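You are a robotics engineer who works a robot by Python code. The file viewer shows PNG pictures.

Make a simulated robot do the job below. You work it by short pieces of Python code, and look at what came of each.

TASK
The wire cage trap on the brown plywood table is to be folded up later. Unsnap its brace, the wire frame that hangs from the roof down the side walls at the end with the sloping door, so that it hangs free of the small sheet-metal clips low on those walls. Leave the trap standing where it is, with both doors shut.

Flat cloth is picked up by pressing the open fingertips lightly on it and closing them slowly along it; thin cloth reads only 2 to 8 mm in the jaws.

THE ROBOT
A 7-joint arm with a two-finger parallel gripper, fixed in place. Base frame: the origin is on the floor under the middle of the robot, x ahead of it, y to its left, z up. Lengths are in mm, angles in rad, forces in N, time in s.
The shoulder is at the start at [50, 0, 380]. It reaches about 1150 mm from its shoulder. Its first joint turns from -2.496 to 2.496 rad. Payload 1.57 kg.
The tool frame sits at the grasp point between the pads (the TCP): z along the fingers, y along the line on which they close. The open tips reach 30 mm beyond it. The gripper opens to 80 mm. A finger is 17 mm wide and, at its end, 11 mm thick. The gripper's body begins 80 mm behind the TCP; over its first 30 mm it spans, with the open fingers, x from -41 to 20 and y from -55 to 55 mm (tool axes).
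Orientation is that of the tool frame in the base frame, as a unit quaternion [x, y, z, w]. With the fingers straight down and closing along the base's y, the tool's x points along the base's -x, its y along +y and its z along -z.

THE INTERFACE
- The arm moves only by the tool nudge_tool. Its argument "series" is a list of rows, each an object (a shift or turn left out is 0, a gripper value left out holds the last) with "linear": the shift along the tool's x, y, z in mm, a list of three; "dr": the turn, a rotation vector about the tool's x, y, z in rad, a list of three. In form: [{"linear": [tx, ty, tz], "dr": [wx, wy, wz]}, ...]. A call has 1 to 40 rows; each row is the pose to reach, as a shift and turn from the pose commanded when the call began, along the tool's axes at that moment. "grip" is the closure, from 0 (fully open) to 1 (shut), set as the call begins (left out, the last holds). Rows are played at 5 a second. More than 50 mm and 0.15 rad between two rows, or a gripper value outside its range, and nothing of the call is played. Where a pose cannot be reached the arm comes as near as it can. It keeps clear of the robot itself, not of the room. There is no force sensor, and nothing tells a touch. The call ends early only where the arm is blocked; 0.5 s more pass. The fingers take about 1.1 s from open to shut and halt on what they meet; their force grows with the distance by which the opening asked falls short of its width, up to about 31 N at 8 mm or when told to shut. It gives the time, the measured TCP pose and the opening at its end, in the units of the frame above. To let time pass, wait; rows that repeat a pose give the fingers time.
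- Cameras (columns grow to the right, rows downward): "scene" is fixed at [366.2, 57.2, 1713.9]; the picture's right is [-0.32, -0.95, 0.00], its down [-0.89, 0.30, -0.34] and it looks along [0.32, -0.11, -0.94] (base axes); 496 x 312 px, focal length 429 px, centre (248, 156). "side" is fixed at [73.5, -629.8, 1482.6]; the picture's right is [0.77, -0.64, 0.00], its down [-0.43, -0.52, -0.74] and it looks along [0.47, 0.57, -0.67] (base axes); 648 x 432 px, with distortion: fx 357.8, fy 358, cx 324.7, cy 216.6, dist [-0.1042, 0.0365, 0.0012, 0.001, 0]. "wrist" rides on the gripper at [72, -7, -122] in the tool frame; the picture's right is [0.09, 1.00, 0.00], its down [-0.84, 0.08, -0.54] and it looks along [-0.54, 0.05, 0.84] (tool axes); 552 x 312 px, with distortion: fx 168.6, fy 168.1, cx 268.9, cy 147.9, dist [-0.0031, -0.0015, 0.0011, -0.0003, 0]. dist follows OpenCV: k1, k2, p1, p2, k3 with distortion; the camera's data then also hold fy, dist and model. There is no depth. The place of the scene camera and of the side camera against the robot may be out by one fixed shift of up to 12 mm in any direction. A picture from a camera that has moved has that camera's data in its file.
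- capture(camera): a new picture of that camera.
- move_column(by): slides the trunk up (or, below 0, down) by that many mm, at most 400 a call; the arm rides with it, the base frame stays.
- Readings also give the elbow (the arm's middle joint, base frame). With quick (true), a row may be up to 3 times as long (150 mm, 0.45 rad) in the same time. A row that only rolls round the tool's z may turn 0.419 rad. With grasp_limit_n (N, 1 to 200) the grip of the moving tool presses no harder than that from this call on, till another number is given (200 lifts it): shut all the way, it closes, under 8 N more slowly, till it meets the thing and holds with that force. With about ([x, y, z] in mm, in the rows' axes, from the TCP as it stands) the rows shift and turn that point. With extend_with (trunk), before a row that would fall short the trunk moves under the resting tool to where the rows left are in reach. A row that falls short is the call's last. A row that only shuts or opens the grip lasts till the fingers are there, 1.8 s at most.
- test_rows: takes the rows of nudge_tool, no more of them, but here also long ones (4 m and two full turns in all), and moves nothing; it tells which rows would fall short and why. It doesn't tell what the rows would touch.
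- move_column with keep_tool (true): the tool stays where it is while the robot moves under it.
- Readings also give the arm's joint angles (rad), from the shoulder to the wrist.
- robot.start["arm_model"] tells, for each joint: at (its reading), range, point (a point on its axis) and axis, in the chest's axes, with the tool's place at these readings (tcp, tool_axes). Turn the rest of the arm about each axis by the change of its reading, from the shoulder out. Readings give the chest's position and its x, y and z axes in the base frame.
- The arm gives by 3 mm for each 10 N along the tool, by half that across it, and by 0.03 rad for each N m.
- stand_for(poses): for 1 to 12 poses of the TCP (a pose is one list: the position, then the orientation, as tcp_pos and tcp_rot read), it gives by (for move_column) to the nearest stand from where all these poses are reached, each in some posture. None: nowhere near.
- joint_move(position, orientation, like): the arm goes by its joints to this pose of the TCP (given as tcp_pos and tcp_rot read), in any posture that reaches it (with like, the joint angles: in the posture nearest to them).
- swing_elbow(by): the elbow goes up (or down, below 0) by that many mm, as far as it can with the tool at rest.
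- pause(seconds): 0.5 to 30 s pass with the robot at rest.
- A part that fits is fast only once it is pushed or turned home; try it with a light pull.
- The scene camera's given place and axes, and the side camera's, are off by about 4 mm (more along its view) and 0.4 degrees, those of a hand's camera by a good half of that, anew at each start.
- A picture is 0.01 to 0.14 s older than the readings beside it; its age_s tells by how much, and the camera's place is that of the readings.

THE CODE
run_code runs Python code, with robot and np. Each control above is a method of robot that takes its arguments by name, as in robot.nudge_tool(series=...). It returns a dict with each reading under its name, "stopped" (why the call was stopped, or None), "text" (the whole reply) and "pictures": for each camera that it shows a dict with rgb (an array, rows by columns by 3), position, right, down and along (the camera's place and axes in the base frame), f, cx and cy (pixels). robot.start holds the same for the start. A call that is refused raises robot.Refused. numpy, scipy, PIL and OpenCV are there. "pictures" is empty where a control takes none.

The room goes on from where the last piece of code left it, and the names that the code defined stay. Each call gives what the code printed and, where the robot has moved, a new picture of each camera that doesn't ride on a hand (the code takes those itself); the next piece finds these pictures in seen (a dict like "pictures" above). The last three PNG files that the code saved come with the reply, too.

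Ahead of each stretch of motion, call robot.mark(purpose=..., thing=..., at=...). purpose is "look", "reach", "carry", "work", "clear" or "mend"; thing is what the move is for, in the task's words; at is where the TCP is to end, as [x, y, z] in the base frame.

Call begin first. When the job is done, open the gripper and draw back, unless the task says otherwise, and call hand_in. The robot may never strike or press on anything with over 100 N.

Request:
begin()

```text
The code runs in /workdir/runs/start0.
time_s: 0.0
tcp_pos: [315.9, -405.8, 737.0]
tcp_rot: [0.0, 1.0, 0.001, 0.0]
width: 80.0
joint angles: [0.972, 0.124, 0.009, 0.187, -0.017, 0.675, -0.986]
elbow: [187.1, -210.2, 966.5]
trunk travel left (down, up): [-100.0, 110.0]
chest position: [0.4, -0.8, 463.5]
chest axes: [[1.0, 0.0, -0.0005], [0.0, 1.0, 0.0008], [0.0005, -0.0008, 1.0]]
at 0 s; pictures: scene, side
```

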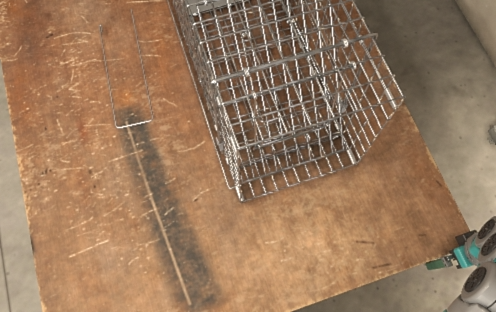

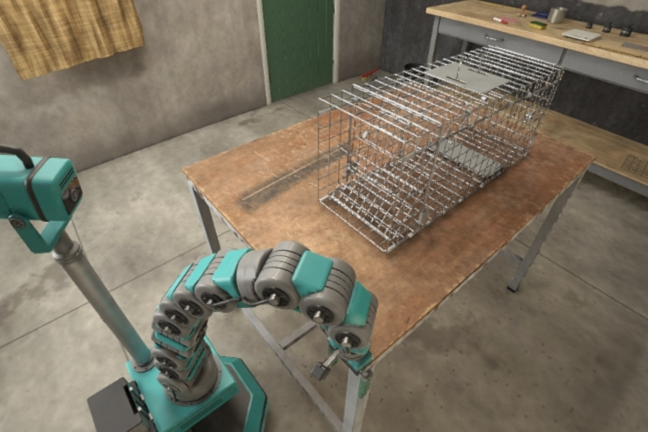

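```python
from PIL import Image
import cv2, json
print(robot.start.keys())
print(robot.start['arm_model'])
for k,p in robot.start['pictures'].items():
    print(k,{a:b for a,b in p.items() if a!='rgb'})
def up(rgb,name,box=None,s=4):
    im=Image.fromarray(rgb)
    if box: im=im.crop(box)
    im=im.resize((int(im.width*s),int(im.height*s)),Image.LANCZOS); im.save(name)
P=robot.start['pictures']
up(P['scene']['rgb'],'a.png',(150,0,430,220),5)
up(P['side']['rgb'],'b.png',(300,40,580,270),5)
w=robot.capture(camera='wrist')
print(w.keys()); print(w['text'])
up(w['pictures']['wrist']['rgb'],'c.png',None,2)
```

```text
dict_keys(['stopped', 'text', 'time_s', 'tcp_pos', 'tcp_rot', 'width', 'joint angles', 'elbow', 'trunk travel left (down, up)', 'chest position', 'chest axes', 'pictures', 'arm_model'])
{'at': [0.97302, 0.12322, 0.0082, 0.18623, -0.01693, 0.67579, -0.98629], 'range': [[-2.46091, 2.46091], [-0.41888, 0.64577], [-0.62832, 0.62832], [-0.29671, 0.64577], [-2.86234, 2.86234], [-0.68068, 0.68068], [-3.00197, 3.00197]], 'point': [[49.8, 0.3, -84.7], [64.5, -21.3, 141.5], [93.3, -64.5, 275.8], [185.3, -207.5, 500.4], [220.9, -261.3, 532.2], [315.8, -404.8, 488.4], [315.8, -404.8, 428.4]], 'axis': [[0.0005, -0.0008, -1.0], [2.4798, 1.6884, -0.0001], [1.05, -1.5422, -0.7206], [3.3191, 2.2315, 0.0606], [0.495, -0.7483, 0.4417], [2.5021, 1.6552, -0.0001], [0.0004, -0.0006, -1.0]], 'slides': [False, False, False, False, False, False, False], 'tcp': [315.9, -404.9, 273.4], 'tool_axes': [[-1.0, 0.0001, -0.0004], [0.0001, 1.0, -0.0006], [0.0004, -0.0006, -1.0]]}
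scene {'position': array([ 366.2,   57.2, 1713.9]), 'right': array([-0.3185, -0.9479,  0.    ]), 'down': array([-0.892 ,  0.2997, -0.3384]), 'along': array([ 0.3207, -0.1077, -0.941 ]), 'f': 428.6, 'cx': 248.0, 'cy': 156.0, 'age_s': 0.108}
wrist {'position': array([ 244.8, -414.1,  859.1]), 'right': array([-0.0914,  0.9959,  0.0016]), 'down': array([0.8375, 0.0759, 0.5412]), 'along': array([ 0.5389,  0.0507, -0.8409]), 'f': 168.6, 'cx': 268.9, 'cy': 147.9, 'fy': 168.1, 'dist': array([-0.0031, -0.0015,  0.0011, -0.0003,  0.    ]), 'model': 'radial', 'age_s': 0.092}
side {'position': array([  73.5, -629.8, 1482.6]), 'right': array([ 0.7712, -0.6366,  0.    ]), 'down': array([-0.4268, -0.5171, -0.7419]), 'along': array([ 0.4723,  0.5722, -0.6705]), 'f': 357.8, 'cx': 324.7, 'cy': 216.6, 'fy': 358.0, 'dist': array([-0.1042,  0.0365,  0.0012,  0.001 ,  0.    ]), 'model': 'radial', 'age_s': 0.096}
dict_keys(['stopped', 'text', 'taken', 'pictures'])
taken
at 0 s; pictures: a.png, b.png, c.png
```

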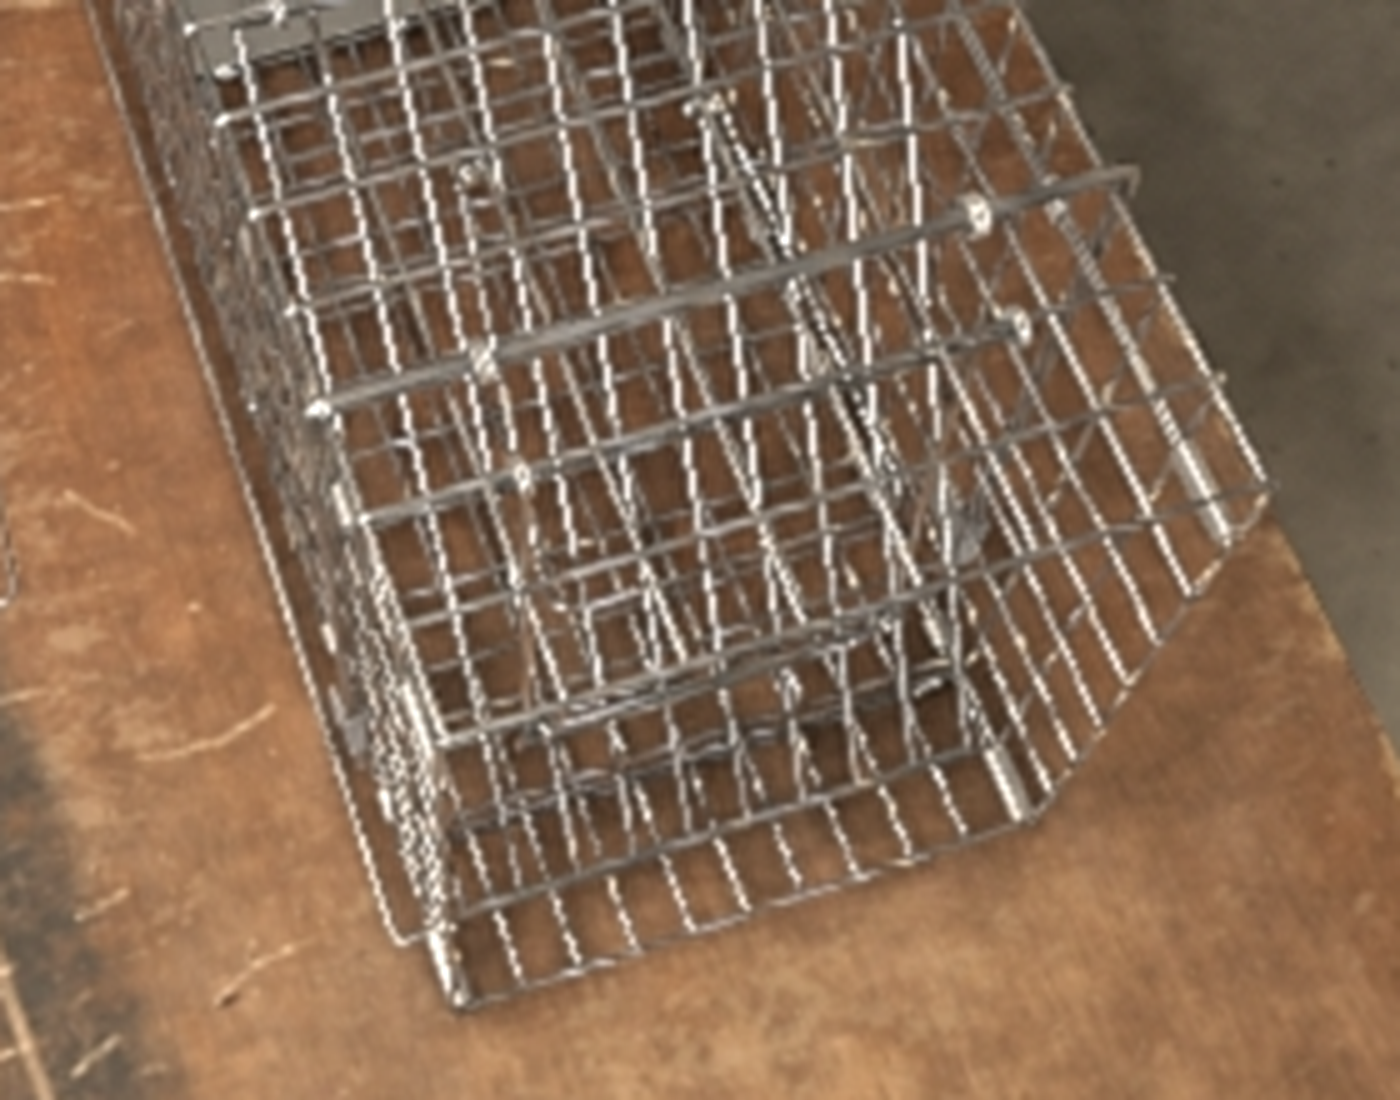

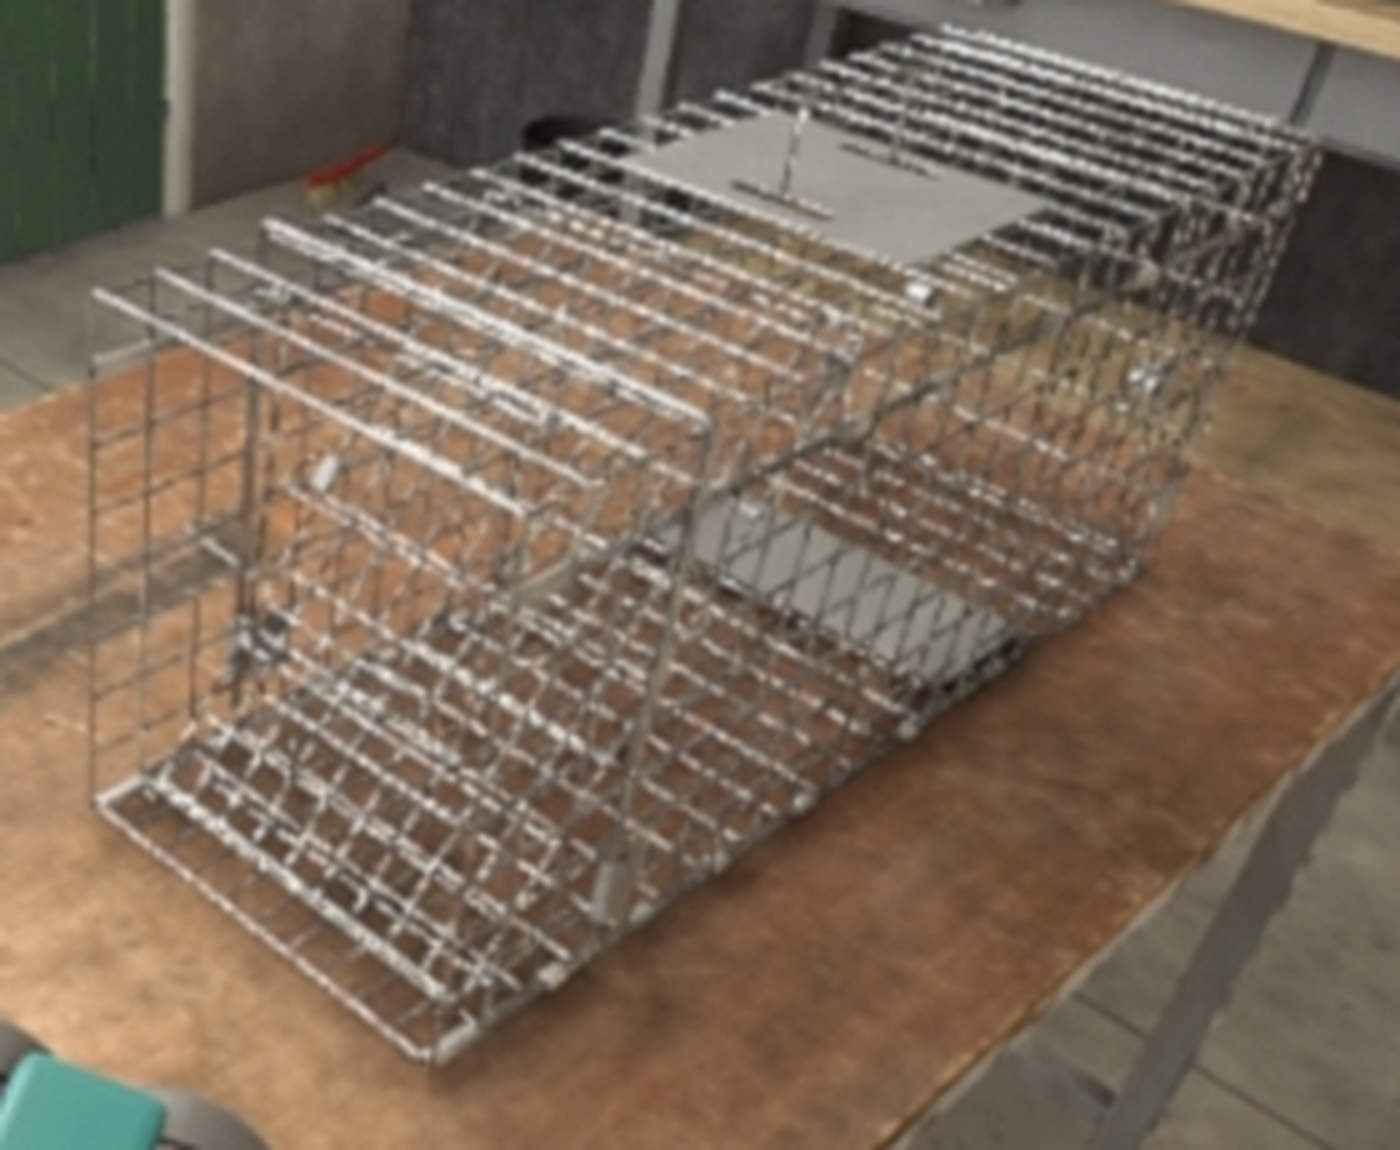

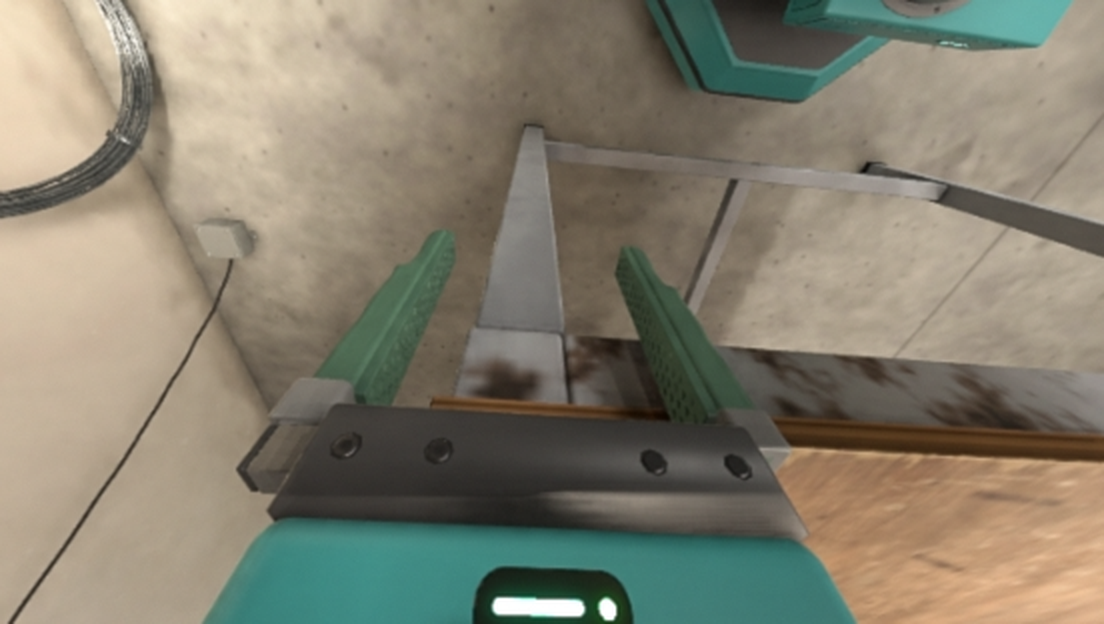

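```python
from scipy.spatial.transform import Rotation as R
def Kd(p):
    K=np.array([[p['f'],0,p['cx']],[0,p.get('fy',p['f']),p['cy']],[0,0,1.]])
    d=np.array(p.get('dist',np.zeros(5)),float)
    return K,d
def ray(p,uv):
    K,d=Kd(p)
    x=cv2.undistortPoints(np.array([[uv]],float),K,d)[0,0]
    v=x[0]*np.array(p['right'])+x[1]*np.array(p['down'])+np.array(p['along'])
    return np.array(p['position'],float),v/np.linalg.norm(v)
def proj(p,X):
    K,d=Kd(p)
    X=np.atleast_2d(np.array(X,float))-p['position']
    M=np.array([p['right'],p['down'],p['along']])
    Xc=X@M.T
    return cv2.projectPoints(Xc,np.zeros(3),np.zeros(3),K,d)[0][:,0]
def tri(*obs):
    A=np.zeros((3,3));b=np.zeros(3);rs=[]
    for p,uv in obs:
        o,v=ray(p,uv);M=np.eye(3)-np.outer(v,v);A+=M;b+=M@o;rs.append((o,M))
    X=np.linalg.solve(A,b)
    return X.round(1),[round(float(np.linalg.norm(M@(X-o))),1) for o,M in rs]
def onplane(p,uv,ax,val):
    o,v=ray(p,uv);t=(val-o[ax])/v[ax];return (o+t*v).round(1)
S,D=P['scene'],P['side']
sa=lambda x,y:(150+x/5-.5,y/5-.5)
sb=lambda x,y:(300+x/5-.5,40+y/5-.5)
for n,a,b in [('fl',(460,1005),(100,803)),('fr',(1035,820),(432,1062)),('rl',(440,742),(95,292)),('rr',(1268,485),(520,515)),('bl',(318,408),(268,225)),('br',(1135,172),(712,422)),('clipR',(968,535),(612,885)),('clipL',(352,730),(255,640))]:
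    print(n,tri((S,sa(*a)),(D,sb(*b))))
up(D['rgb'],'a.png',(395,110,465,260),9)
up(D['rgb'],'b.png',(310,75,400,215),9)
up(S['rgb'],'c.png',(195,60,275,210),9)
```

```text
fl (array([577.6,   1.2, 818.7]), [2.4, 2.4])
fr (array([ 575.8, -264.3,  821.3]), [2.2, 2.2])
rl (array([ 579.1,    2.3, 1131. ]), [2.6, 2.6])
rr (array([ 578.3, -261.7, 1130.7]), [3.0, 3.0])
bl (array([ 693. ,    4.3, 1135.2]), [2.9, 2.9])
br (array([ 691.7, -267.3, 1136.3]), [2.4, 2.4])
clipR (array([ 693.1, -269.6,  876.2]), [1.1, 1.1])
clipL (array([695.9,   8.1, 875.9]), [3.3, 3.3])
at 0 s; pictures: a.png, b.png, c.png
```

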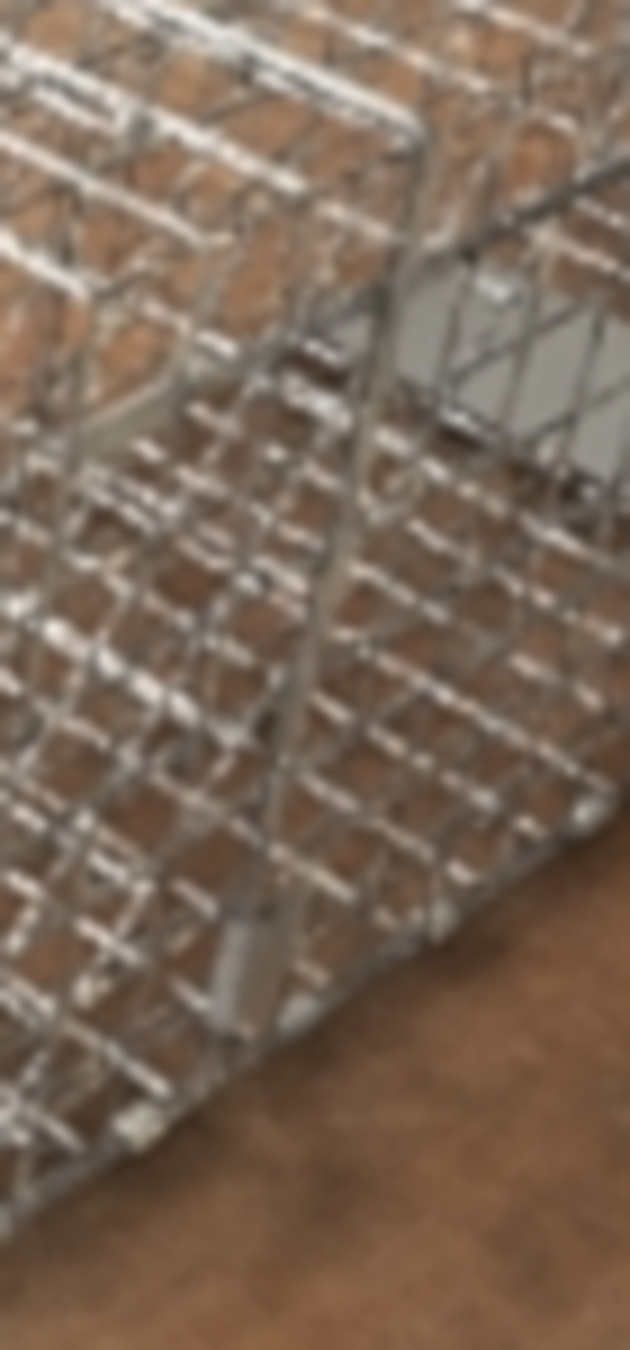

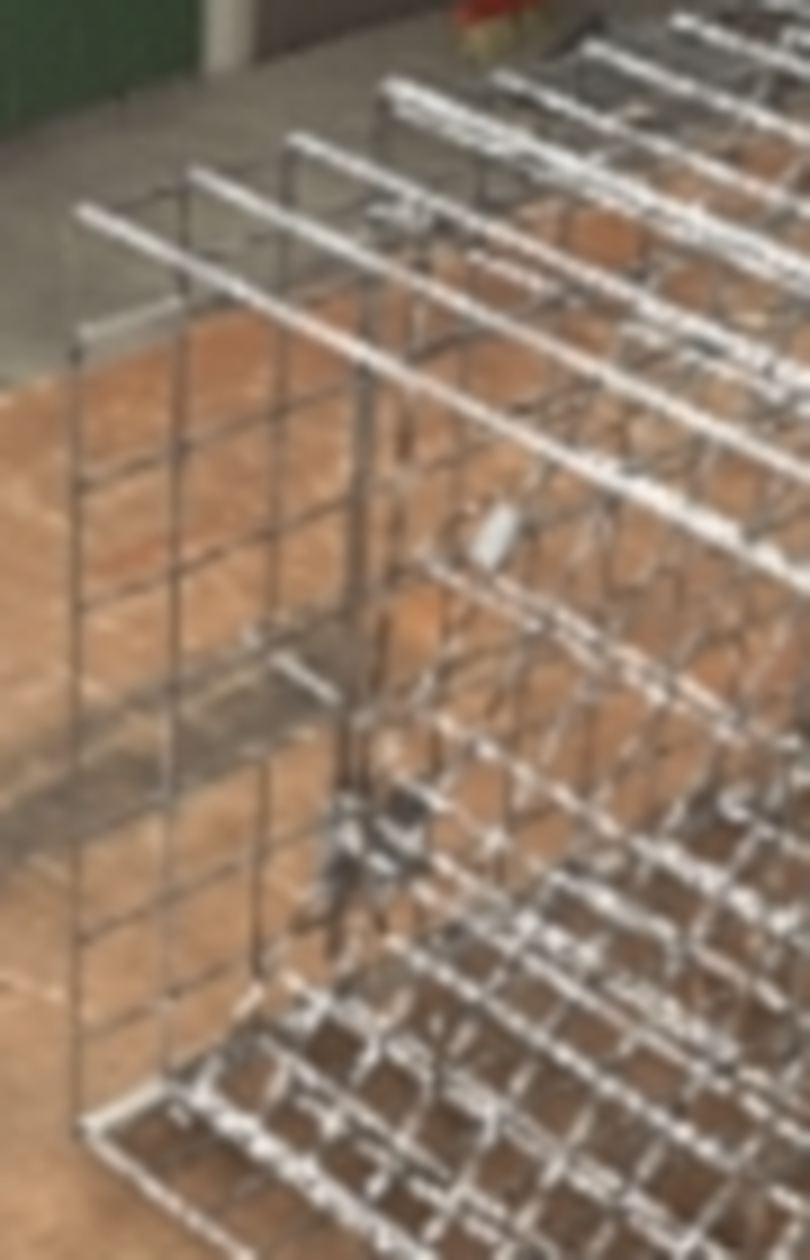

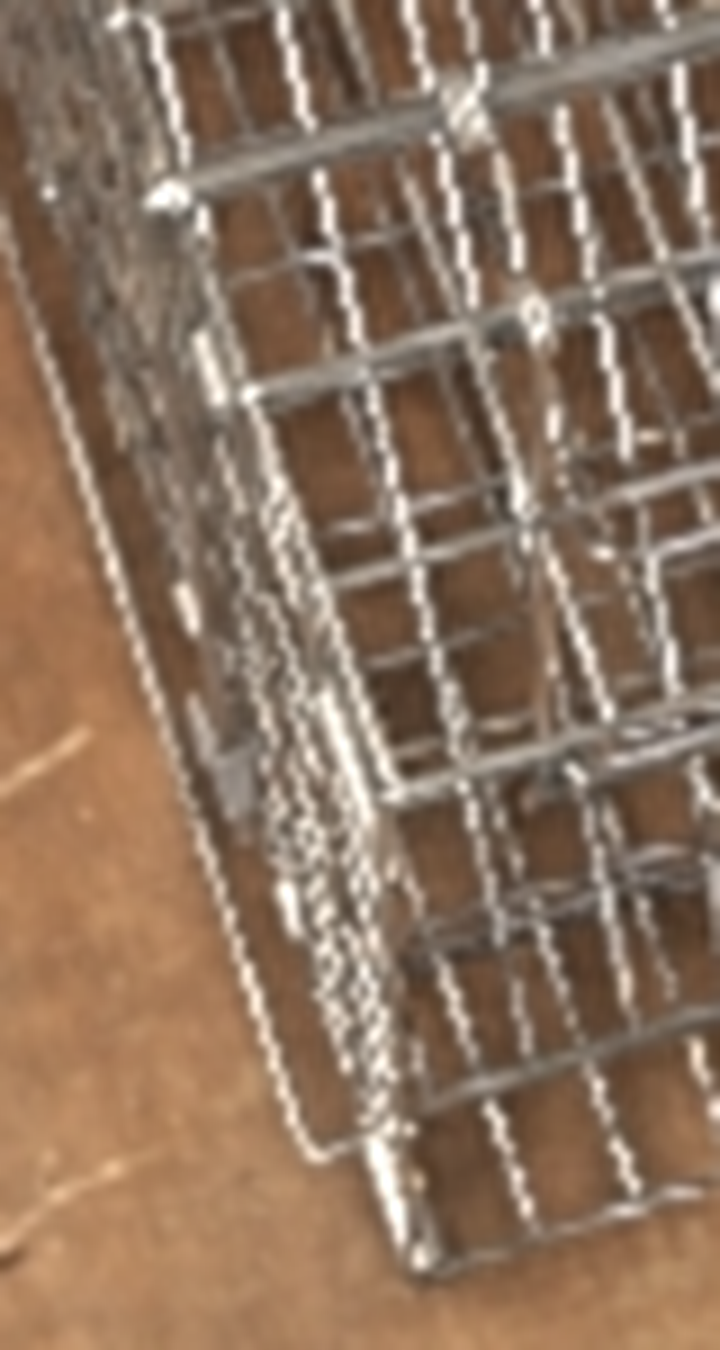

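```python
for uv in [(181,170),(365,371),(594,159)]:
    print('side',uv,onplane(D,uv,2,815))
for uv in [(470,230),(425,263),(290,311),(45,311),(0,50),(405,105)]:
    print('scene',uv,onplane(S,uv,2,815))
def frame(z,y):
    z=np.array(z,float);z/=np.linalg.norm(z);y=np.array(y,float);y-=z*(y@z);y/=np.linalg.norm(y)
    return R.from_matrix(np.c_[np.cross(y,z),y,z])
def ori(az,pitch):
    # az: heading of fingers from +x toward +y (deg); pitch: down (deg); camera on top
    a,p=np.radians([az,pitch])
    return frame([np.cos(a)*np.cos(p),np.sin(a)*np.cos(p),-np.sin(p)],[np.sin(a),-np.cos(a),0])
for az in (90,70,50,30):
  for pit in (0,20,40,60):
    q=ori(az,pit).as_quat()
    r=robot.stand_for(poses=[[692,-290,930,*q]])
    print(az,pit,r['text'])
```

```text
side (181, 170) [322.3 422.9 815. ]
side (365, 371) [ 323.6 -447.5  815. ]
side (594, 159) [1492.7 -438.9  815. ]
scene (470, 230) [ 367.7 -434.7  815. ]
scene (425, 263) [ 336.8 -314.8  815. ]
scene (290, 311) [338.2 -20.7 815. ]
scene (45, 311) [492.1 437.3 815. ]
scene (0, 50) [1127.   441.6  815. ]
scene (405, 105) [ 675.7 -432.4  815. ]
90 0 by: None
90 20 by: None
90 40 by: None
90 60 by: None
70 0 by: None
70 20 by: None
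70 40 by: None
70 60 by: None
50 0 by: 100.0
50 20 by: None
50 40 by: None
50 60 by: None
30 0 by: 100.0
30 20 by: 100.0
30 40 by: None
30 60 by: None
at 0 s; pictures: scene, side
```

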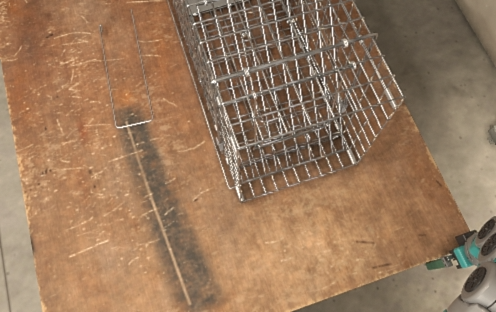

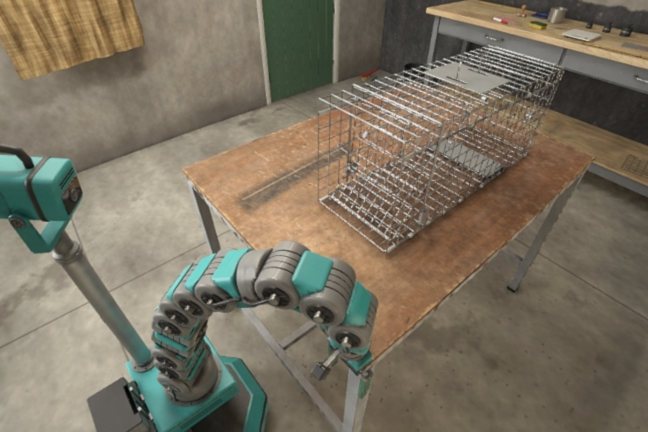

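```python
import time
t=time.time()
def sf(pos,rot):
    r=robot.stand_for(poses=[[*map(float,pos),*map(float,rot.as_quat())]])
    return r.get('by')
for name,pos,sg in [('R',(692,-275,930),1),('R',(692,-275,1020),1),('L',(692,15,930),-1),('L',(692,15,1020),-1)]:
  print(name,pos)
  for pit in (-15,0,15,30,45,60,75):
    print(pit,[sf(pos,ori(sg*az,pit)) for az in (0,15,30,45,60,75,90)])
print(time.time()-t)
```

```text
R (692, -275, 930)
-15 [0.0, 0.0, 100.0, 100.0, 100.0, None, None]
0 [0.0, 100.0, 100.0, 100.0, None, None, None]
15 [100.0, 100.0, 100.0, 100.0, None, None, None]
30 [100.0, 100.0, 100.0, None, None, None, None]
45 [100.0, 100.0, None, None, None, None, None]
60 [None, None, None, None, None, None, None]
75 [None, None, None, None, None, None, None]
R (692, -275, 1020)
-15 [100.0, 100.0, 100.0, 100.0, None, None, None]
0 [100.0, 100.0, 100.0, 100.0, None, None, None]
15 [100.0, 100.0, 100.0, None, None, None, None]
30 [100.0, 100.0, None, None, None, None, None]
45 [None, None, None, None, None, None, None]
60 [None, None, None, None, None, None, None]
75 [None, None, None, None, None, None, None]
L (692, 15, 930)
-15 [0.0, 0.0, 0.0, 0.0, 100.0, 100.0, 100.0]
0 [0.0, 0.0, 0.0, 0.0, 100.0, 100.0, None]
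15 [0.0, 0.0, 100.0, 100.0, 100.0, 100.0, None]
30 [100.0, 100.0, 100.0, 100.0, 100.0, None, None]
45 [100.0, 100.0, 100.0, 100.0, None, None, None]
60 [100.0, 100.0, 100.0, None, None, None, None]
75 [None, None, None, None, None, None, None]
L (692, 15, 1020)
-15 [0.0, 0.0, 0.0, 100.0, 100.0, 100.0, None]
0 [100.0, 100.0, 100.0, 100.0, 100.0, 100.0, None]
15 [100.0, 100.0, 100.0, 100.0, 100.0, None, None]
30 [100.0, 100.0, 100.0, 100.0, None, None, None]
45 [100.0, 100.0, None, None, None, None, None]
60 [None, None, None, None, None, None, None]
75 [None, None, None, None, None, None, None]
29.118529796600342
at 0 s; pictures: scene, side
```

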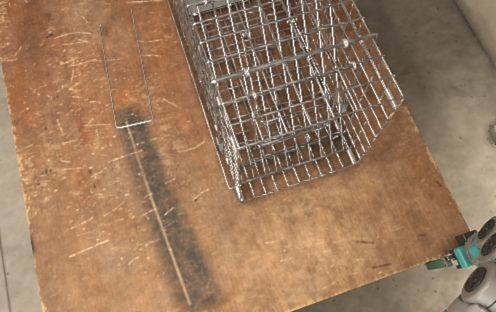

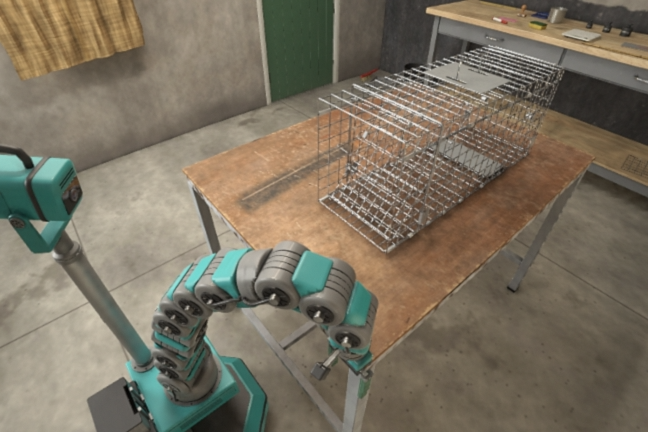

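```python
from scipy.optimize import least_squares
AM=robot.start['arm_model']; RNG=np.array(AM['range'])
def Rx(a):c,s=np.cos(a),np.sin(a);return np.array([[1,0,0],[0,c,-s],[0,s,c]])
def Ry(a):c,s=np.cos(a),np.sin(a);return np.array([[c,0,s],[0,1,0],[-s,0,c]])
def Rz(a):c,s=np.cos(a),np.sin(a);return np.array([[c,-s,0],[s,c,0],[0,0,1]])
def fk(q,cz=463.5,sg=(-1,1)):
    p=np.array([50.,0,cz]);M=Rz(-q[0]);pts=[p.copy()]
    def go(L):
        nonlocal p
        p=p+M[:,2]*L;pts.append(p.copy())
    for i in range(3): M=M@Ry(q[1]);go(72)
    for i in range(2): M=M@Rx(sg[1]*q[2]);go(72)
    for i in range(4): M=M@Ry(q[3]);go(72)
    M=M@Rz(q[4]);go(63)
    for i in range(3): M=M@Ry(q[5]);go(72 if i<2 else 60)
    M=M@Rz(q[6]);go(155)
    return np.array(pts),M
q0=np.array(AM['at'])
pts,M=fk(q0);print((pts-[0,0,463.5]).round(1));print(M.round(3))
W=robot.start['pictures']['wrist']
for uv in [(216,200),(400,214),(550,219)]:print(onplane(W,uv,2,800),onplane(W,uv,2,815))
```

```text
[[  50.     0.     0. ]
 [  55.    -7.3   71.5]
 [  64.9  -21.8  141.3]
 [  79.5  -43.3  208.4]
 [  93.7  -65.2  275.5]
 [ 107.3  -87.3  342.7]
 [ 127.7 -119.4  403.8]
 [ 154.2 -160.2  456.9]
 [ 185.8 -208.4  500. ]
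 [ 221.5 -262.4  531.7]
 [ 252.7 -309.5  559.5]
 [ 291.5 -368.1  543.8]
 [ 316.3 -405.7  487.6]
 [ 316.3 -405.6  427.6]
 [ 316.3 -405.6  272.6]]
[[-1.  0. -0.]
 [ 0.  1.  0.]
 [ 0.  0. -1.]]
[ 317.3 -435.   800. ] [ 298.9 -429.7  815. ]
[ 320.  -333.2  800. ] [ 300.9 -353.8  815. ]
[ 317.3 -239.8  800. ] [ 298.9 -284.   815. ]
at 0 s; pictures: none, as the robot has not moved
```

```python
up(W['rgb'],'a.png',(190,150,552,250),4)
for uv in [(400,222),(550,231)]:print(onplane(W,uv,2,800),onplane(W,uv,2,808),onplane(W,uv,2,815))
def ik(pos,rot,cz,qi,w=0.5):
    Mt=rot.as_matrix()
    def f(q):
        p,M=fk(q,cz)
        return np.r_[p[-1]-pos,200*R.from_matrix(Mt.T@M).as_rotvec(),w*(q-qi)*[1,3,2,4,1,3,1]]
    s=least_squares(f,np.clip(qi,RNG[:,0]+1e-3,RNG[:,1]-1e-3),bounds=(RNG[:,0],RNG[:,1]))
    return s.x,np.linalg.norm(s.fun[:3]),np.linalg.norm(s.fun[3:6])/200
def tabclear(pts):
    # distance of the link axis from table slab
    out=1e9
    for a,b in zip(pts[:-2],pts[1:-1]):
        for t in np.linspace(0,1,5):
            p=a+(b-a)*t
            d=np.array([max(325-p[0],0),max(abs(p[1])-440,0),max(p[2]-815,740-p[2],0)])
            out=min(out,np.linalg.norm(d))
    return out
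rng=np.random.default_rng(0)
def iks(pos,rot,cz=573.5,n=25):
    res=[]
    for i in range(n):
        qi=rng.uniform(RNG[:,0],RNG[:,1]);qi[0]=rng.uniform(-.5,1.2)
        q,e1,e2=ik(np.array(pos,float),rot,cz,qi,0.05)
        if e1<2 and e2<.02:res.append(q)
    return res
for pos,az,pit in [((640,-340,940),45,10),((692,-275,930),45,10)]:
    print(pos)
    for q in iks(pos,ori(az,pit)):
        print(q.round(2),round(tabclear(fk(q,573.5)[0])))
```

```text
[ 327.1 -329.4  800. ] [ 316.  -340.9  808. ] [ 306.2 -350.9  815. ]
[ 328.8 -226.8  800. ] [ 317.4 -252.2  808. ] [ 307.5 -274.3  815. ]
(640, -340, 940)
[-1.93 -0.35  0.13 -0.02  1.61 -0.59 -1.17] 89
[ 0.83  0.33  0.1   0.06 -1.77 -0.63 -1.26] 96
[0.79 0.33 0.13 0.05 1.35 0.63 1.88] 93
[0.62 0.35 0.24 0.01 1.31 0.65 1.97] 64
[ 1.12  0.34 -0.07  0.05 -1.59 -0.6  -1.23] 100
[-1.94 -0.35  0.12 -0.02  1.6  -0.59 -1.17] 91
[ 1.23  0.4  -0.14 -0.05 -1.53 -0.59 -1.03] 64
[0.98 0.33 0.02 0.06 1.46 0.61 1.87] 102
[ 0.6   0.36  0.24 -0.    1.31  0.66  1.99] 59
[0.87 0.33 0.09 0.06 1.39 0.62 1.87] 98
[0.72 0.33 0.17 0.04 1.31 0.64 1.91] 84
[0.83 0.33 0.11 0.06 1.36 0.63 1.88] 96
[-1.95 -0.42  0.12  0.08  1.59 -0.59 -0.95] 47
[0.69 0.34 0.19 0.03 1.31 0.64 1.92] 79
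[-1.9  -0.39  0.15  0.04  1.61 -0.59 -1.05] 69
[0.62 0.35 0.23 0.01 1.3  0.65 1.96] 65
[ 1.11  0.33 -0.06  0.05 -1.6  -0.6  -1.24] 100
[ 1.07  0.33 -0.04  0.06  1.52  0.61  1.89] 102
[-1.94 -0.41  0.12  0.08  1.6  -0.59 -0.97] 51
[0.92 0.33 0.05 0.06 1.42 0.62 1.87] 101
[-1.9  -0.37  0.15  0.02  1.62 -0.59 -1.1 ] 78
[ 1.06  0.33 -0.03  0.06 -1.63 -0.61 -1.25] 102
[0.67 0.34 0.2  0.03 1.3  0.64 1.93] 77
(692, -275, 930)
[-1.82 -0.34  0.27 -0.01 -1.46  0.53  1.98] 73
[ 0.85  0.29  0.01  0.13 -1.74 -0.56 -1.39] 110
[-1.8  -0.36  0.28  0.02  1.66 -0.52 -1.1 ] 60
[0.62 0.29 0.15 0.11 1.22 0.57 1.77] 100
[0.79 0.29 0.05 0.13 1.35 0.57 1.75] 108
[ 1.07  0.29 -0.12  0.11  1.57  0.55  1.79] 108
[-1.85 -0.42  0.26  0.09  1.56 -0.53 -0.92] 23
[ 0.78  0.49  0.07 -0.2  -1.59 -0.6  -0.7 ] 0
[0.73 0.29 0.08 0.12 1.31 0.57 1.76] 106
[ 1.33  0.35 -0.28  0.   -1.47 -0.53 -1.14] 68
[0.86 0.29 0.01 0.13 1.4  0.56 1.75] 110
[-1.81 -0.36  0.28  0.01  1.66 -0.52 -1.11] 64
[ 1.29  0.32 -0.25  0.05 -1.45 -0.54 -1.23] 85
[ 0.48  0.47  0.27 -0.17 -1.59 -0.64 -0.78] 0
[-1.83 -0.33  0.26 -0.03  1.69 -0.53 -1.2 ] 79
[0.51 0.29 0.22 0.09 1.15 0.58 1.8 ] 90
[ 0.24  0.4   0.39 -0.08 -1.83 -0.66 -1.02] 0
[0.51 0.29 0.22 0.1  1.15 0.58 1.8 ] 90
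[ 0.28  0.42  0.37 -0.11 -1.74 -0.66 -0.94] 0
[ 1.13  0.3  -0.16  0.1   1.62  0.55  1.81] 104
[ 0.52  0.48  0.24 -0.18 -1.57 -0.63 -0.76] 0
at 0 s; pictures: a.png
```

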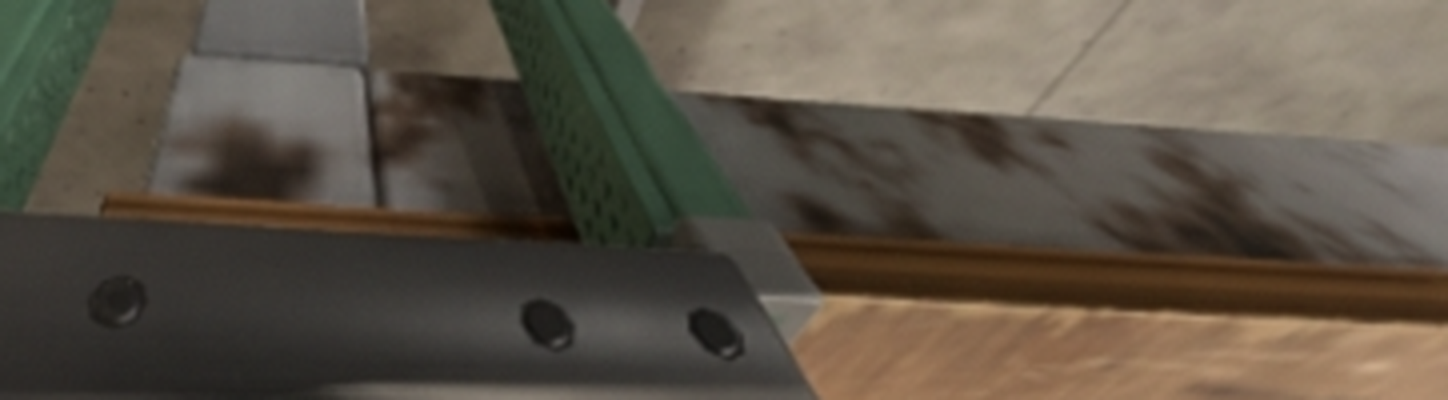

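```python
TZ=808
def handpts(p,M,w=80):
    L=[]
    for sy in(-1,1):
        for sx in(-1,1):
            L.append([8.5*sx,sy*(w/2+11),30]);L.append([8.5*sx,sy*(w/2+14),-40])
        for x in(-41,20):
            for z in(-80,-110,-150):L.append([x,55*sy,z])
        L.append([90,25*sy,-122]);L.append([90,25*sy,-150])
    return p+np.array(L)@M.T
def boxd(P,lo,hi):
    d=np.maximum(np.maximum(np.array(lo)-P,P-np.array(hi)),0);return np.linalg.norm(d,axis=-1).min()
TAB=([325,-445,730],[1500,440,TZ]);CAGE=([575,-268,800],[1400,8,1135])
cz=463.5+105
tp=np.array([615,-350,915.]);tr=ori(45,10)
q1,e1,e2=ik(tp,tr,cz,np.array([.92,.33,.05,.06,1.42,.62,1.87]));print(q1.round(2),e1,e2)
for s in np.linspace(0,1,13):
    q=q0+(q1-q0)*s;p,M=fk(q,cz);H=handpts(p[-1],M)
    print(round(s,2),p[-1].round(),M[:,2].round(2),'tab',round(boxd(H,*TAB)),'cage',round(boxd(H,*CAGE)),'arm',round(boxd(p[:-1],*TAB)))
```

```text
[0.95 0.3  0.06 0.12 1.37 0.62 1.73] 0.0010715511022872674 7.091072320125919e-06
0.0 [ 316. -406.  841.] [-0.  0. -1.] tab 3 cage 233 arm 188
0.08 [ 354. -398.  830.] [ 0.09  0.07 -0.99] tab 0 cage 200 arm 176
0.17 [ 389. -390.  823.] [ 0.17  0.14 -0.97] tab 0 cage 172 arm 166
0.25 [ 423. -381.  819.] [ 0.25  0.22 -0.94] tab 0 cage 132 arm 157
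0.33 [ 456. -372.  819.] [ 0.33  0.29 -0.9 ] tab 0 cage 99 arm 150
0.42 [ 485. -363.  822.] [ 0.4   0.37 -0.84] tab 0 cage 71 arm 144
0.5 [ 513. -355.  829.] [ 0.47  0.43 -0.77] tab 0 cage 55 arm 140
0.58 [ 537. -349.  838.] [ 0.52  0.5  -0.69] tab 0 cage 56 arm 137
0.67 [ 559. -344.  850.] [ 0.57  0.56 -0.6 ] tab 0 cage 60 arm 136
0.75 [ 578. -342.  864.] [ 0.62  0.6  -0.5 ] tab 9 cage 37 arm 135
0.83 [ 594. -342.  880.] [ 0.65  0.64 -0.4 ] tab 34 cage 23 arm 134
0.92 [ 606. -345.  897.] [ 0.68  0.68 -0.29] tab 62 cage 20 arm 134
1.0 [ 615. -350.  915.] [ 0.7   0.7  -0.17] tab 81 cage 24 arm 129
at 0 s; pictures: none, as the robot has not moved
```

```python
robot.mark(purpose='reach',thing='right leg of the brace',at=[625,-335,915])
r=robot.move_column(by=105);print(r['text'])
def cur(r): return np.array(r['tcp_pos'],float),R.from_quat(r['tcp_rot'])
def mkrows(base,poses):
    p0,r0=base
    return [{'linear':[float(v) for v in r0.inv().apply(p-p0)],'dr':[float(v) for v in (r0.inv()*rr).as_rotvec()]} for p,rr in poses]
def steps(base,poses):
    L=[base]+poses
    return max(np.linalg.norm(a[0]-b[0]) for a,b in zip(L,L[1:])),max((a[1].inv()*b[1]).magnitude() for a,b in zip(L,L[1:]))
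base=cur(r);cz=r['chest position'][2];qa=np.array(r['joint angles'])
tp=np.array([625,-335,915.]);tr=ori(45,10)
q1,e1,e2=ik(tp,tr,cz,q1)
from scipy.interpolate import CubicSpline
ss=[0,.12,.3,.6,1]
cs=CubicSpline(ss,[base[0],[316,-408,885],[375,-410,915],[505,-395,925],tp])
poses=[]
N=22
for s in np.linspace(0,1,N+1)[1:]:
    p,M=fk(qa+(q1-qa)*s,cz);poses.append((cs(s),R.from_matrix(M)))
poses[-1]=(tp,tr)
print(steps(base,poses))
q=qa
for p_,r_ in poses:
    q,e1,e2=ik(p_,r_,cz,q);pp,M=fk(q,cz);H=handpts(p_,r_.as_matrix(),0)
    print(p_.round(),q.round(2),round(e1,1),'tab',round(boxd(H,*TAB)),'cage',round(boxd(H,*CAGE)),'arm',round(boxd(pp[:-1],*TAB)))
rows=mkrows(base,poses)
print(robot.test_rows(series=rows)['text'])
```

```text
time_s: 1.8
tcp_pos: [316.2, -406.7, 841.5]
tcp_rot: [0.0, 1.0, 0.001, -0.001]
width: 80.0
joint angles: [0.974, 0.124, 0.007, 0.185, -0.016, 0.677, -0.986]
elbow: [187.6, -207.4, 1071.2]
trunk travel left (down, up): [-205.0, 5.0]
chest position: [0.0, -0.7, 567.7]
chest axes: [[1.0, 0.0, -0.0005], [0.0, 1.0, 0.0008], [0.0005, -0.0008, 1.0]]
(np.float64(20.197618623851767), 0.13480074997802716)
[ 311. -407.  861.] [ 1.02  0.12  0.01  0.18  0.04  0.68 -0.91] 4.4 tab 24 cage 240 arm 205
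[ 312. -408.  877.] [ 1.03  0.11  0.02  0.18  0.09  0.68 -0.81] 8.6 tab 39 cage 242 arm 217
[ 319. -408.  889.] [ 1.04  0.11  0.04  0.17  0.14  0.68 -0.7 ] 12.2 tab 51 cage 239 arm 225
[ 331. -409.  899.] [ 1.05  0.12  0.04  0.16  0.2   0.68 -0.58] 15.1 tab 59 cage 234 arm 229
[ 346. -410.  906.] [ 1.06  0.12  0.05  0.16  0.27  0.68 -0.45] 17.2 tab 66 cage 228 arm 231
[ 364. -410.  912.] [ 1.08  0.13  0.05  0.15  0.36  0.68 -0.32] 18.6 tab 72 cage 222 arm 231
[ 383. -410.  917.] [ 1.1   0.15  0.04  0.14  0.45  0.68 -0.18] 19.3 tab 76 cage 215 arm 230
[ 402. -409.  920.] [ 1.12  0.16  0.03  0.13  0.55  0.68 -0.03] 19.4 tab 80 cage 199 arm 228
[ 422. -408.  922.] [1.16 0.17 0.02 0.13 0.67 0.68 0.12] 18.8 tab 83 cage 182 arm 226
[ 442. -406.  924.] [ 1.2   0.19 -0.01  0.12  0.79  0.68  0.27] 17.7 tab 85 cage 164 arm 222
[ 462. -403.  925.] [ 1.26  0.2  -0.04  0.1   0.93  0.68  0.43] 16.1 tab 86 cage 147 arm 218
[ 482. -400.  925.] [ 1.39  0.23 -0.11  0.07  1.13  0.68  0.63] 13.8 tab 86 cage 131 arm 214
[ 501. -396.  925.] [ 1.47  0.26 -0.15  0.03  1.28  0.68  0.86] 12.1 tab 86 cage 117 arm 208
[ 520. -391.  924.] [ 1.39  0.29 -0.13  0.01  1.29  0.68  1.02] 10.5 tab 87 cage 106 arm 194
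[ 538. -386.  923.] [ 1.31  0.31 -0.1   0.    1.3   0.68  1.18] 8.7 tab 87 cage 97 arm 174
[ 555. -381.  922.] [ 1.23  0.32 -0.06 -0.01  1.31  0.68  1.32] 6.7 tab 87 cage 86 arm 153
[ 571. -375.  921.] [ 1.15  0.34 -0.03 -0.02  1.33  0.68  1.46] 4.5 tab 87 cage 78 arm 131
[ 585. -368.  919.] [ 1.06  0.36  0.01 -0.03  1.34  0.68  1.6 ] 2.0 tab 87 cage 70 arm 110
[ 598. -360.  918.] [ 1.06  0.35  0.   -0.01  1.37  0.66  1.66] 0.0 tab 85 cage 62 arm 109
[ 609. -353.  917.] [ 1.08  0.32 -0.02  0.05  1.4   0.64  1.65] 0.0 tab 82 cage 54 arm 124
[ 618. -344.  916.] [ 1.07  0.3  -0.02  0.1   1.43  0.62  1.67] 0.0 tab 81 cage 46 arm 131
[ 625. -335.  915.] [ 1.06  0.29 -0.02  0.13  1.47  0.61  1.71] 0.0 tab 81 cage 37 arm 134
would fall short: row 1, 2, 3, 4, 5, 6, 7, 8, 9, 10, 11, 12, 13, 14, 15, 16, 17, 18, 19, 20, 21, 22 (row 1: joint 6 at its end (1 is at the shoulder); short by 13.0 mm and 0.07 rad; another posture of the arm reaches the last pose; with extend_with the robot looks for a place from which the rows are in reach)
at 2 s; pictures: scene, side
```

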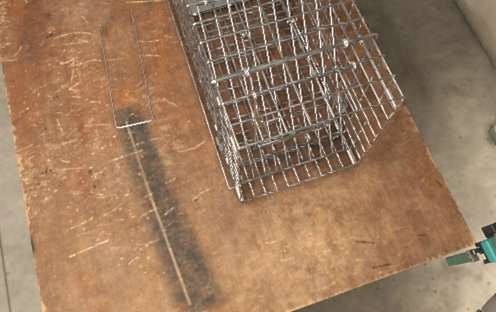

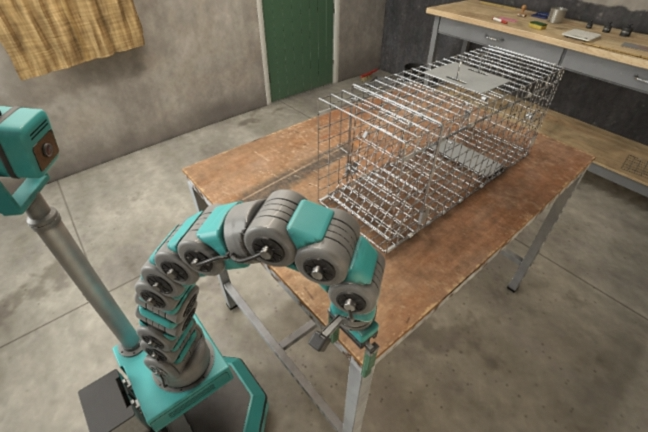

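```python
q1,e1,e2=ik(tp,tr,cz,np.array([.95,.3,.06,.12,1.37,.62,1.73]));print(q1.round(2))
def path(qa,q1,N,b):
    out=[]
    for s in np.linspace(0,1,N+1)[1:]:
        bump=np.sin(np.pi*s**0.6)
        out.append(qa+(q1-qa)*s+np.array(b)*bump)
    return out
Q=path(qa,q1,22,[0,-0.005,0,-0.045,0,-0.035,0])
poses=[]
for q in Q:
    pp,M=fk(q,cz);poses.append((pp[-1],R.from_matrix(M)));H=handpts(pp[-1],M,0)
    print(pp[-1].round(),q.round(2),'tab',round(boxd(H,*TAB)),'cage',round(boxd(H,*CAGE)),'arm',round(boxd(pp[:-1],*TAB)))
print(steps(base,poses))
rows=mkrows(base,poses)
print(robot.test_rows(series=rows)['text'])
```

```text
[0.93 0.29 0.05 0.13 1.36 0.61 1.7 ]
[ 350. -421.  869.] [ 0.97  0.13  0.01  0.16  0.05  0.66 -0.86] tab 29 cage 212 arm 214
[ 375. -424.  880.] [ 0.97  0.14  0.01  0.15  0.11  0.65 -0.74] tab 40 cage 195 arm 223
[ 398. -424.  887.] [ 0.97  0.14  0.01  0.14  0.17  0.64 -0.62] tab 47 cage 181 arm 227
[ 419. -422.  891.] [ 0.97  0.15  0.02  0.13  0.23  0.63 -0.5 ] tab 51 cage 170 arm 224
[ 439. -418.  893.] [ 0.96  0.16  0.02  0.13  0.3   0.63 -0.37] tab 53 cage 161 arm 222
[ 458. -413.  894.] [ 0.96  0.16  0.02  0.13  0.36  0.62 -0.25] tab 54 cage 154 arm 219
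[ 476. -407.  895.] [ 0.96  0.17  0.02  0.12  0.42  0.62 -0.13] tab 54 cage 150 arm 216
[ 492. -401.  894.] [ 0.96  0.18  0.02  0.12  0.49  0.62 -0.01] tab 53 cage 134 arm 212
[ 507. -394.  894.] [0.96 0.19 0.03 0.12 0.55 0.62 0.11] tab 53 cage 119 arm 208
[ 522. -386.  893.] [0.95 0.19 0.03 0.12 0.61 0.62 0.24] tab 53 cage 105 arm 203
[ 535. -379.  892.] [0.95 0.2  0.03 0.12 0.67 0.61 0.36] tab 54 cage 94 arm 199
[ 547. -372.  892.] [0.95 0.21 0.03 0.12 0.74 0.61 0.48] tab 54 cage 84 arm 195
[ 559. -365.  892.] [0.95 0.22 0.04 0.12 0.8  0.61 0.6 ] tab 54 cage 77 arm 189
[ 569. -358.  892.] [0.95 0.22 0.04 0.12 0.86 0.61 0.73] tab 54 cage 70 arm 183
[ 579. -352.  893.] [0.95 0.23 0.04 0.12 0.92 0.61 0.85] tab 56 cage 61 arm 176
[ 588. -347.  894.] [0.94 0.24 0.04 0.12 0.99 0.61 0.97] tab 59 cage 53 arm 170
[ 596. -342.  896.] [0.94 0.25 0.04 0.13 1.05 0.61 1.09] tab 62 cage 47 arm 163
[ 603. -338.  899.] [0.94 0.26 0.05 0.13 1.11 0.61 1.22] tab 67 cage 42 arm 157
[ 610. -336.  902.] [0.94 0.26 0.05 0.13 1.17 0.61 1.34] tab 68 cage 38 arm 151
[ 615. -334.  906.] [0.94 0.27 0.05 0.13 1.24 0.61 1.46] tab 71 cage 36 arm 145
[ 621. -334.  910.] [0.93 0.28 0.05 0.13 1.3  0.61 1.58] tab 75 cage 36 arm 140
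[ 625. -335.  915.] [0.93 0.29 0.05 0.13 1.36 0.61 1.7 ] tab 81 cage 37 arm 133
(np.float64(45.49460215593056), 0.1786324210216669)
every row is in reach
at 2 s; pictures: scene, side
```

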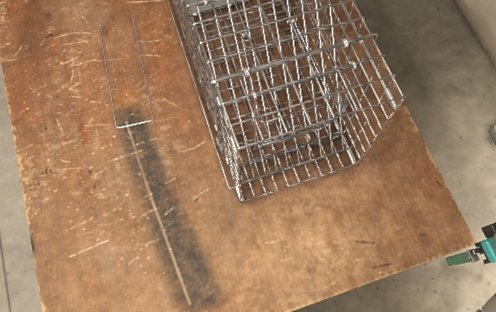

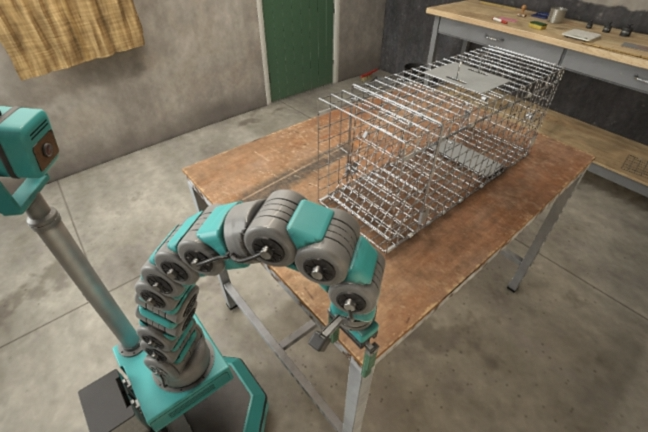

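```python
Q2=[qa+(Q[0]-qa)*.4]+Q
poses=[(lambda t:(t[0][-1],R.from_matrix(t[1])))(fk(q,cz)) for q in Q2]
poses[0]=(poses[0][0]+[-3,0,2],poses[0][1])
print(steps(base,poses))
rows=mkrows(base,poses)
t=robot.test_rows(series=rows)['text'];print(t)
if 'every row' in t and steps(base,poses)[1]<.15:
    r=robot.nudge_tool(series=rows,grip=1.0);print(r['text'])
    W1=robot.capture(camera='wrist')['pictures']['wrist']
    up(W1['rgb'],'a.png',None,3)
    print(proj(W1,[[692,-268,870],[692,-268,1000],[577,-263,815]]))
```

```text
(np.float64(28.880351648972955), 0.1508284237081396)
every row is in reach
at 2 s; pictures: scene, side
```

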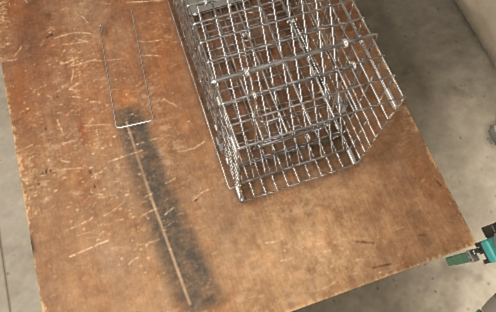

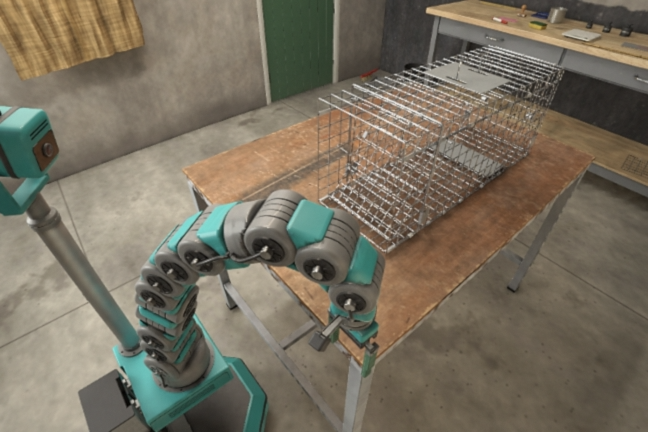

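```python
Q=path(qa,q1,24,[0,-0.005,0,-0.045,0,-0.035,0])
Q2=[qa+(Q[0]-qa)*.4]+Q
poses=[(lambda t:(t[0][-1],R.from_matrix(t[1])))(fk(q,cz)) for q in Q2]
poses[0]=(poses[0][0]+[-3,0,2],poses[0][1])
print(steps(base,poses))
rows=mkrows(base,poses)
t=robot.test_rows(series=rows)['text'];print(t)
if 'every row' in t and steps(base,poses)[1]<.15:
    r=robot.nudge_tool(series=rows,grip=1.0);print(r['text'])
    cmd=poses[-1]
    W1=robot.capture(camera='wrist')['pictures']['wrist']
    up(W1['rgb'],'a.png',None,3)
    print(proj(W1,[[692,-268,870],[692,-268,1000],[577,-263,815]]))
```

```text
(np.float64(27.317091531058768), 0.1382622248706901)
every row is in reach
time_s: 8.0
tcp_pos: [624.2, -333.1, 915.9]
tcp_rot: [0.708, 0.294, 0.594, -0.245]
width: 0.0
joint angles: [0.581, 0.29, 0.267, 0.094, 1.122, 0.635, 1.759]
elbow: [278.3, -345.0, 915.8]
joints allow a turn about the tool's z of: [1.222, -4.887]
trunk travel left (down, up): [-205.0, 5.0]
chest position: [0.5, -1.0, 567.5]
chest axes: [[1.0, 0.0, -0.0015], [0.0, 1.0, 0.0015], [0.0015, -0.0015, 1.0]]
[[267.12916688 123.6049314 ]
 [279.43826734   7.81961709]
 [196.92323785 187.11864841]]
at 8 s; pictures: scene, side, a.png
```

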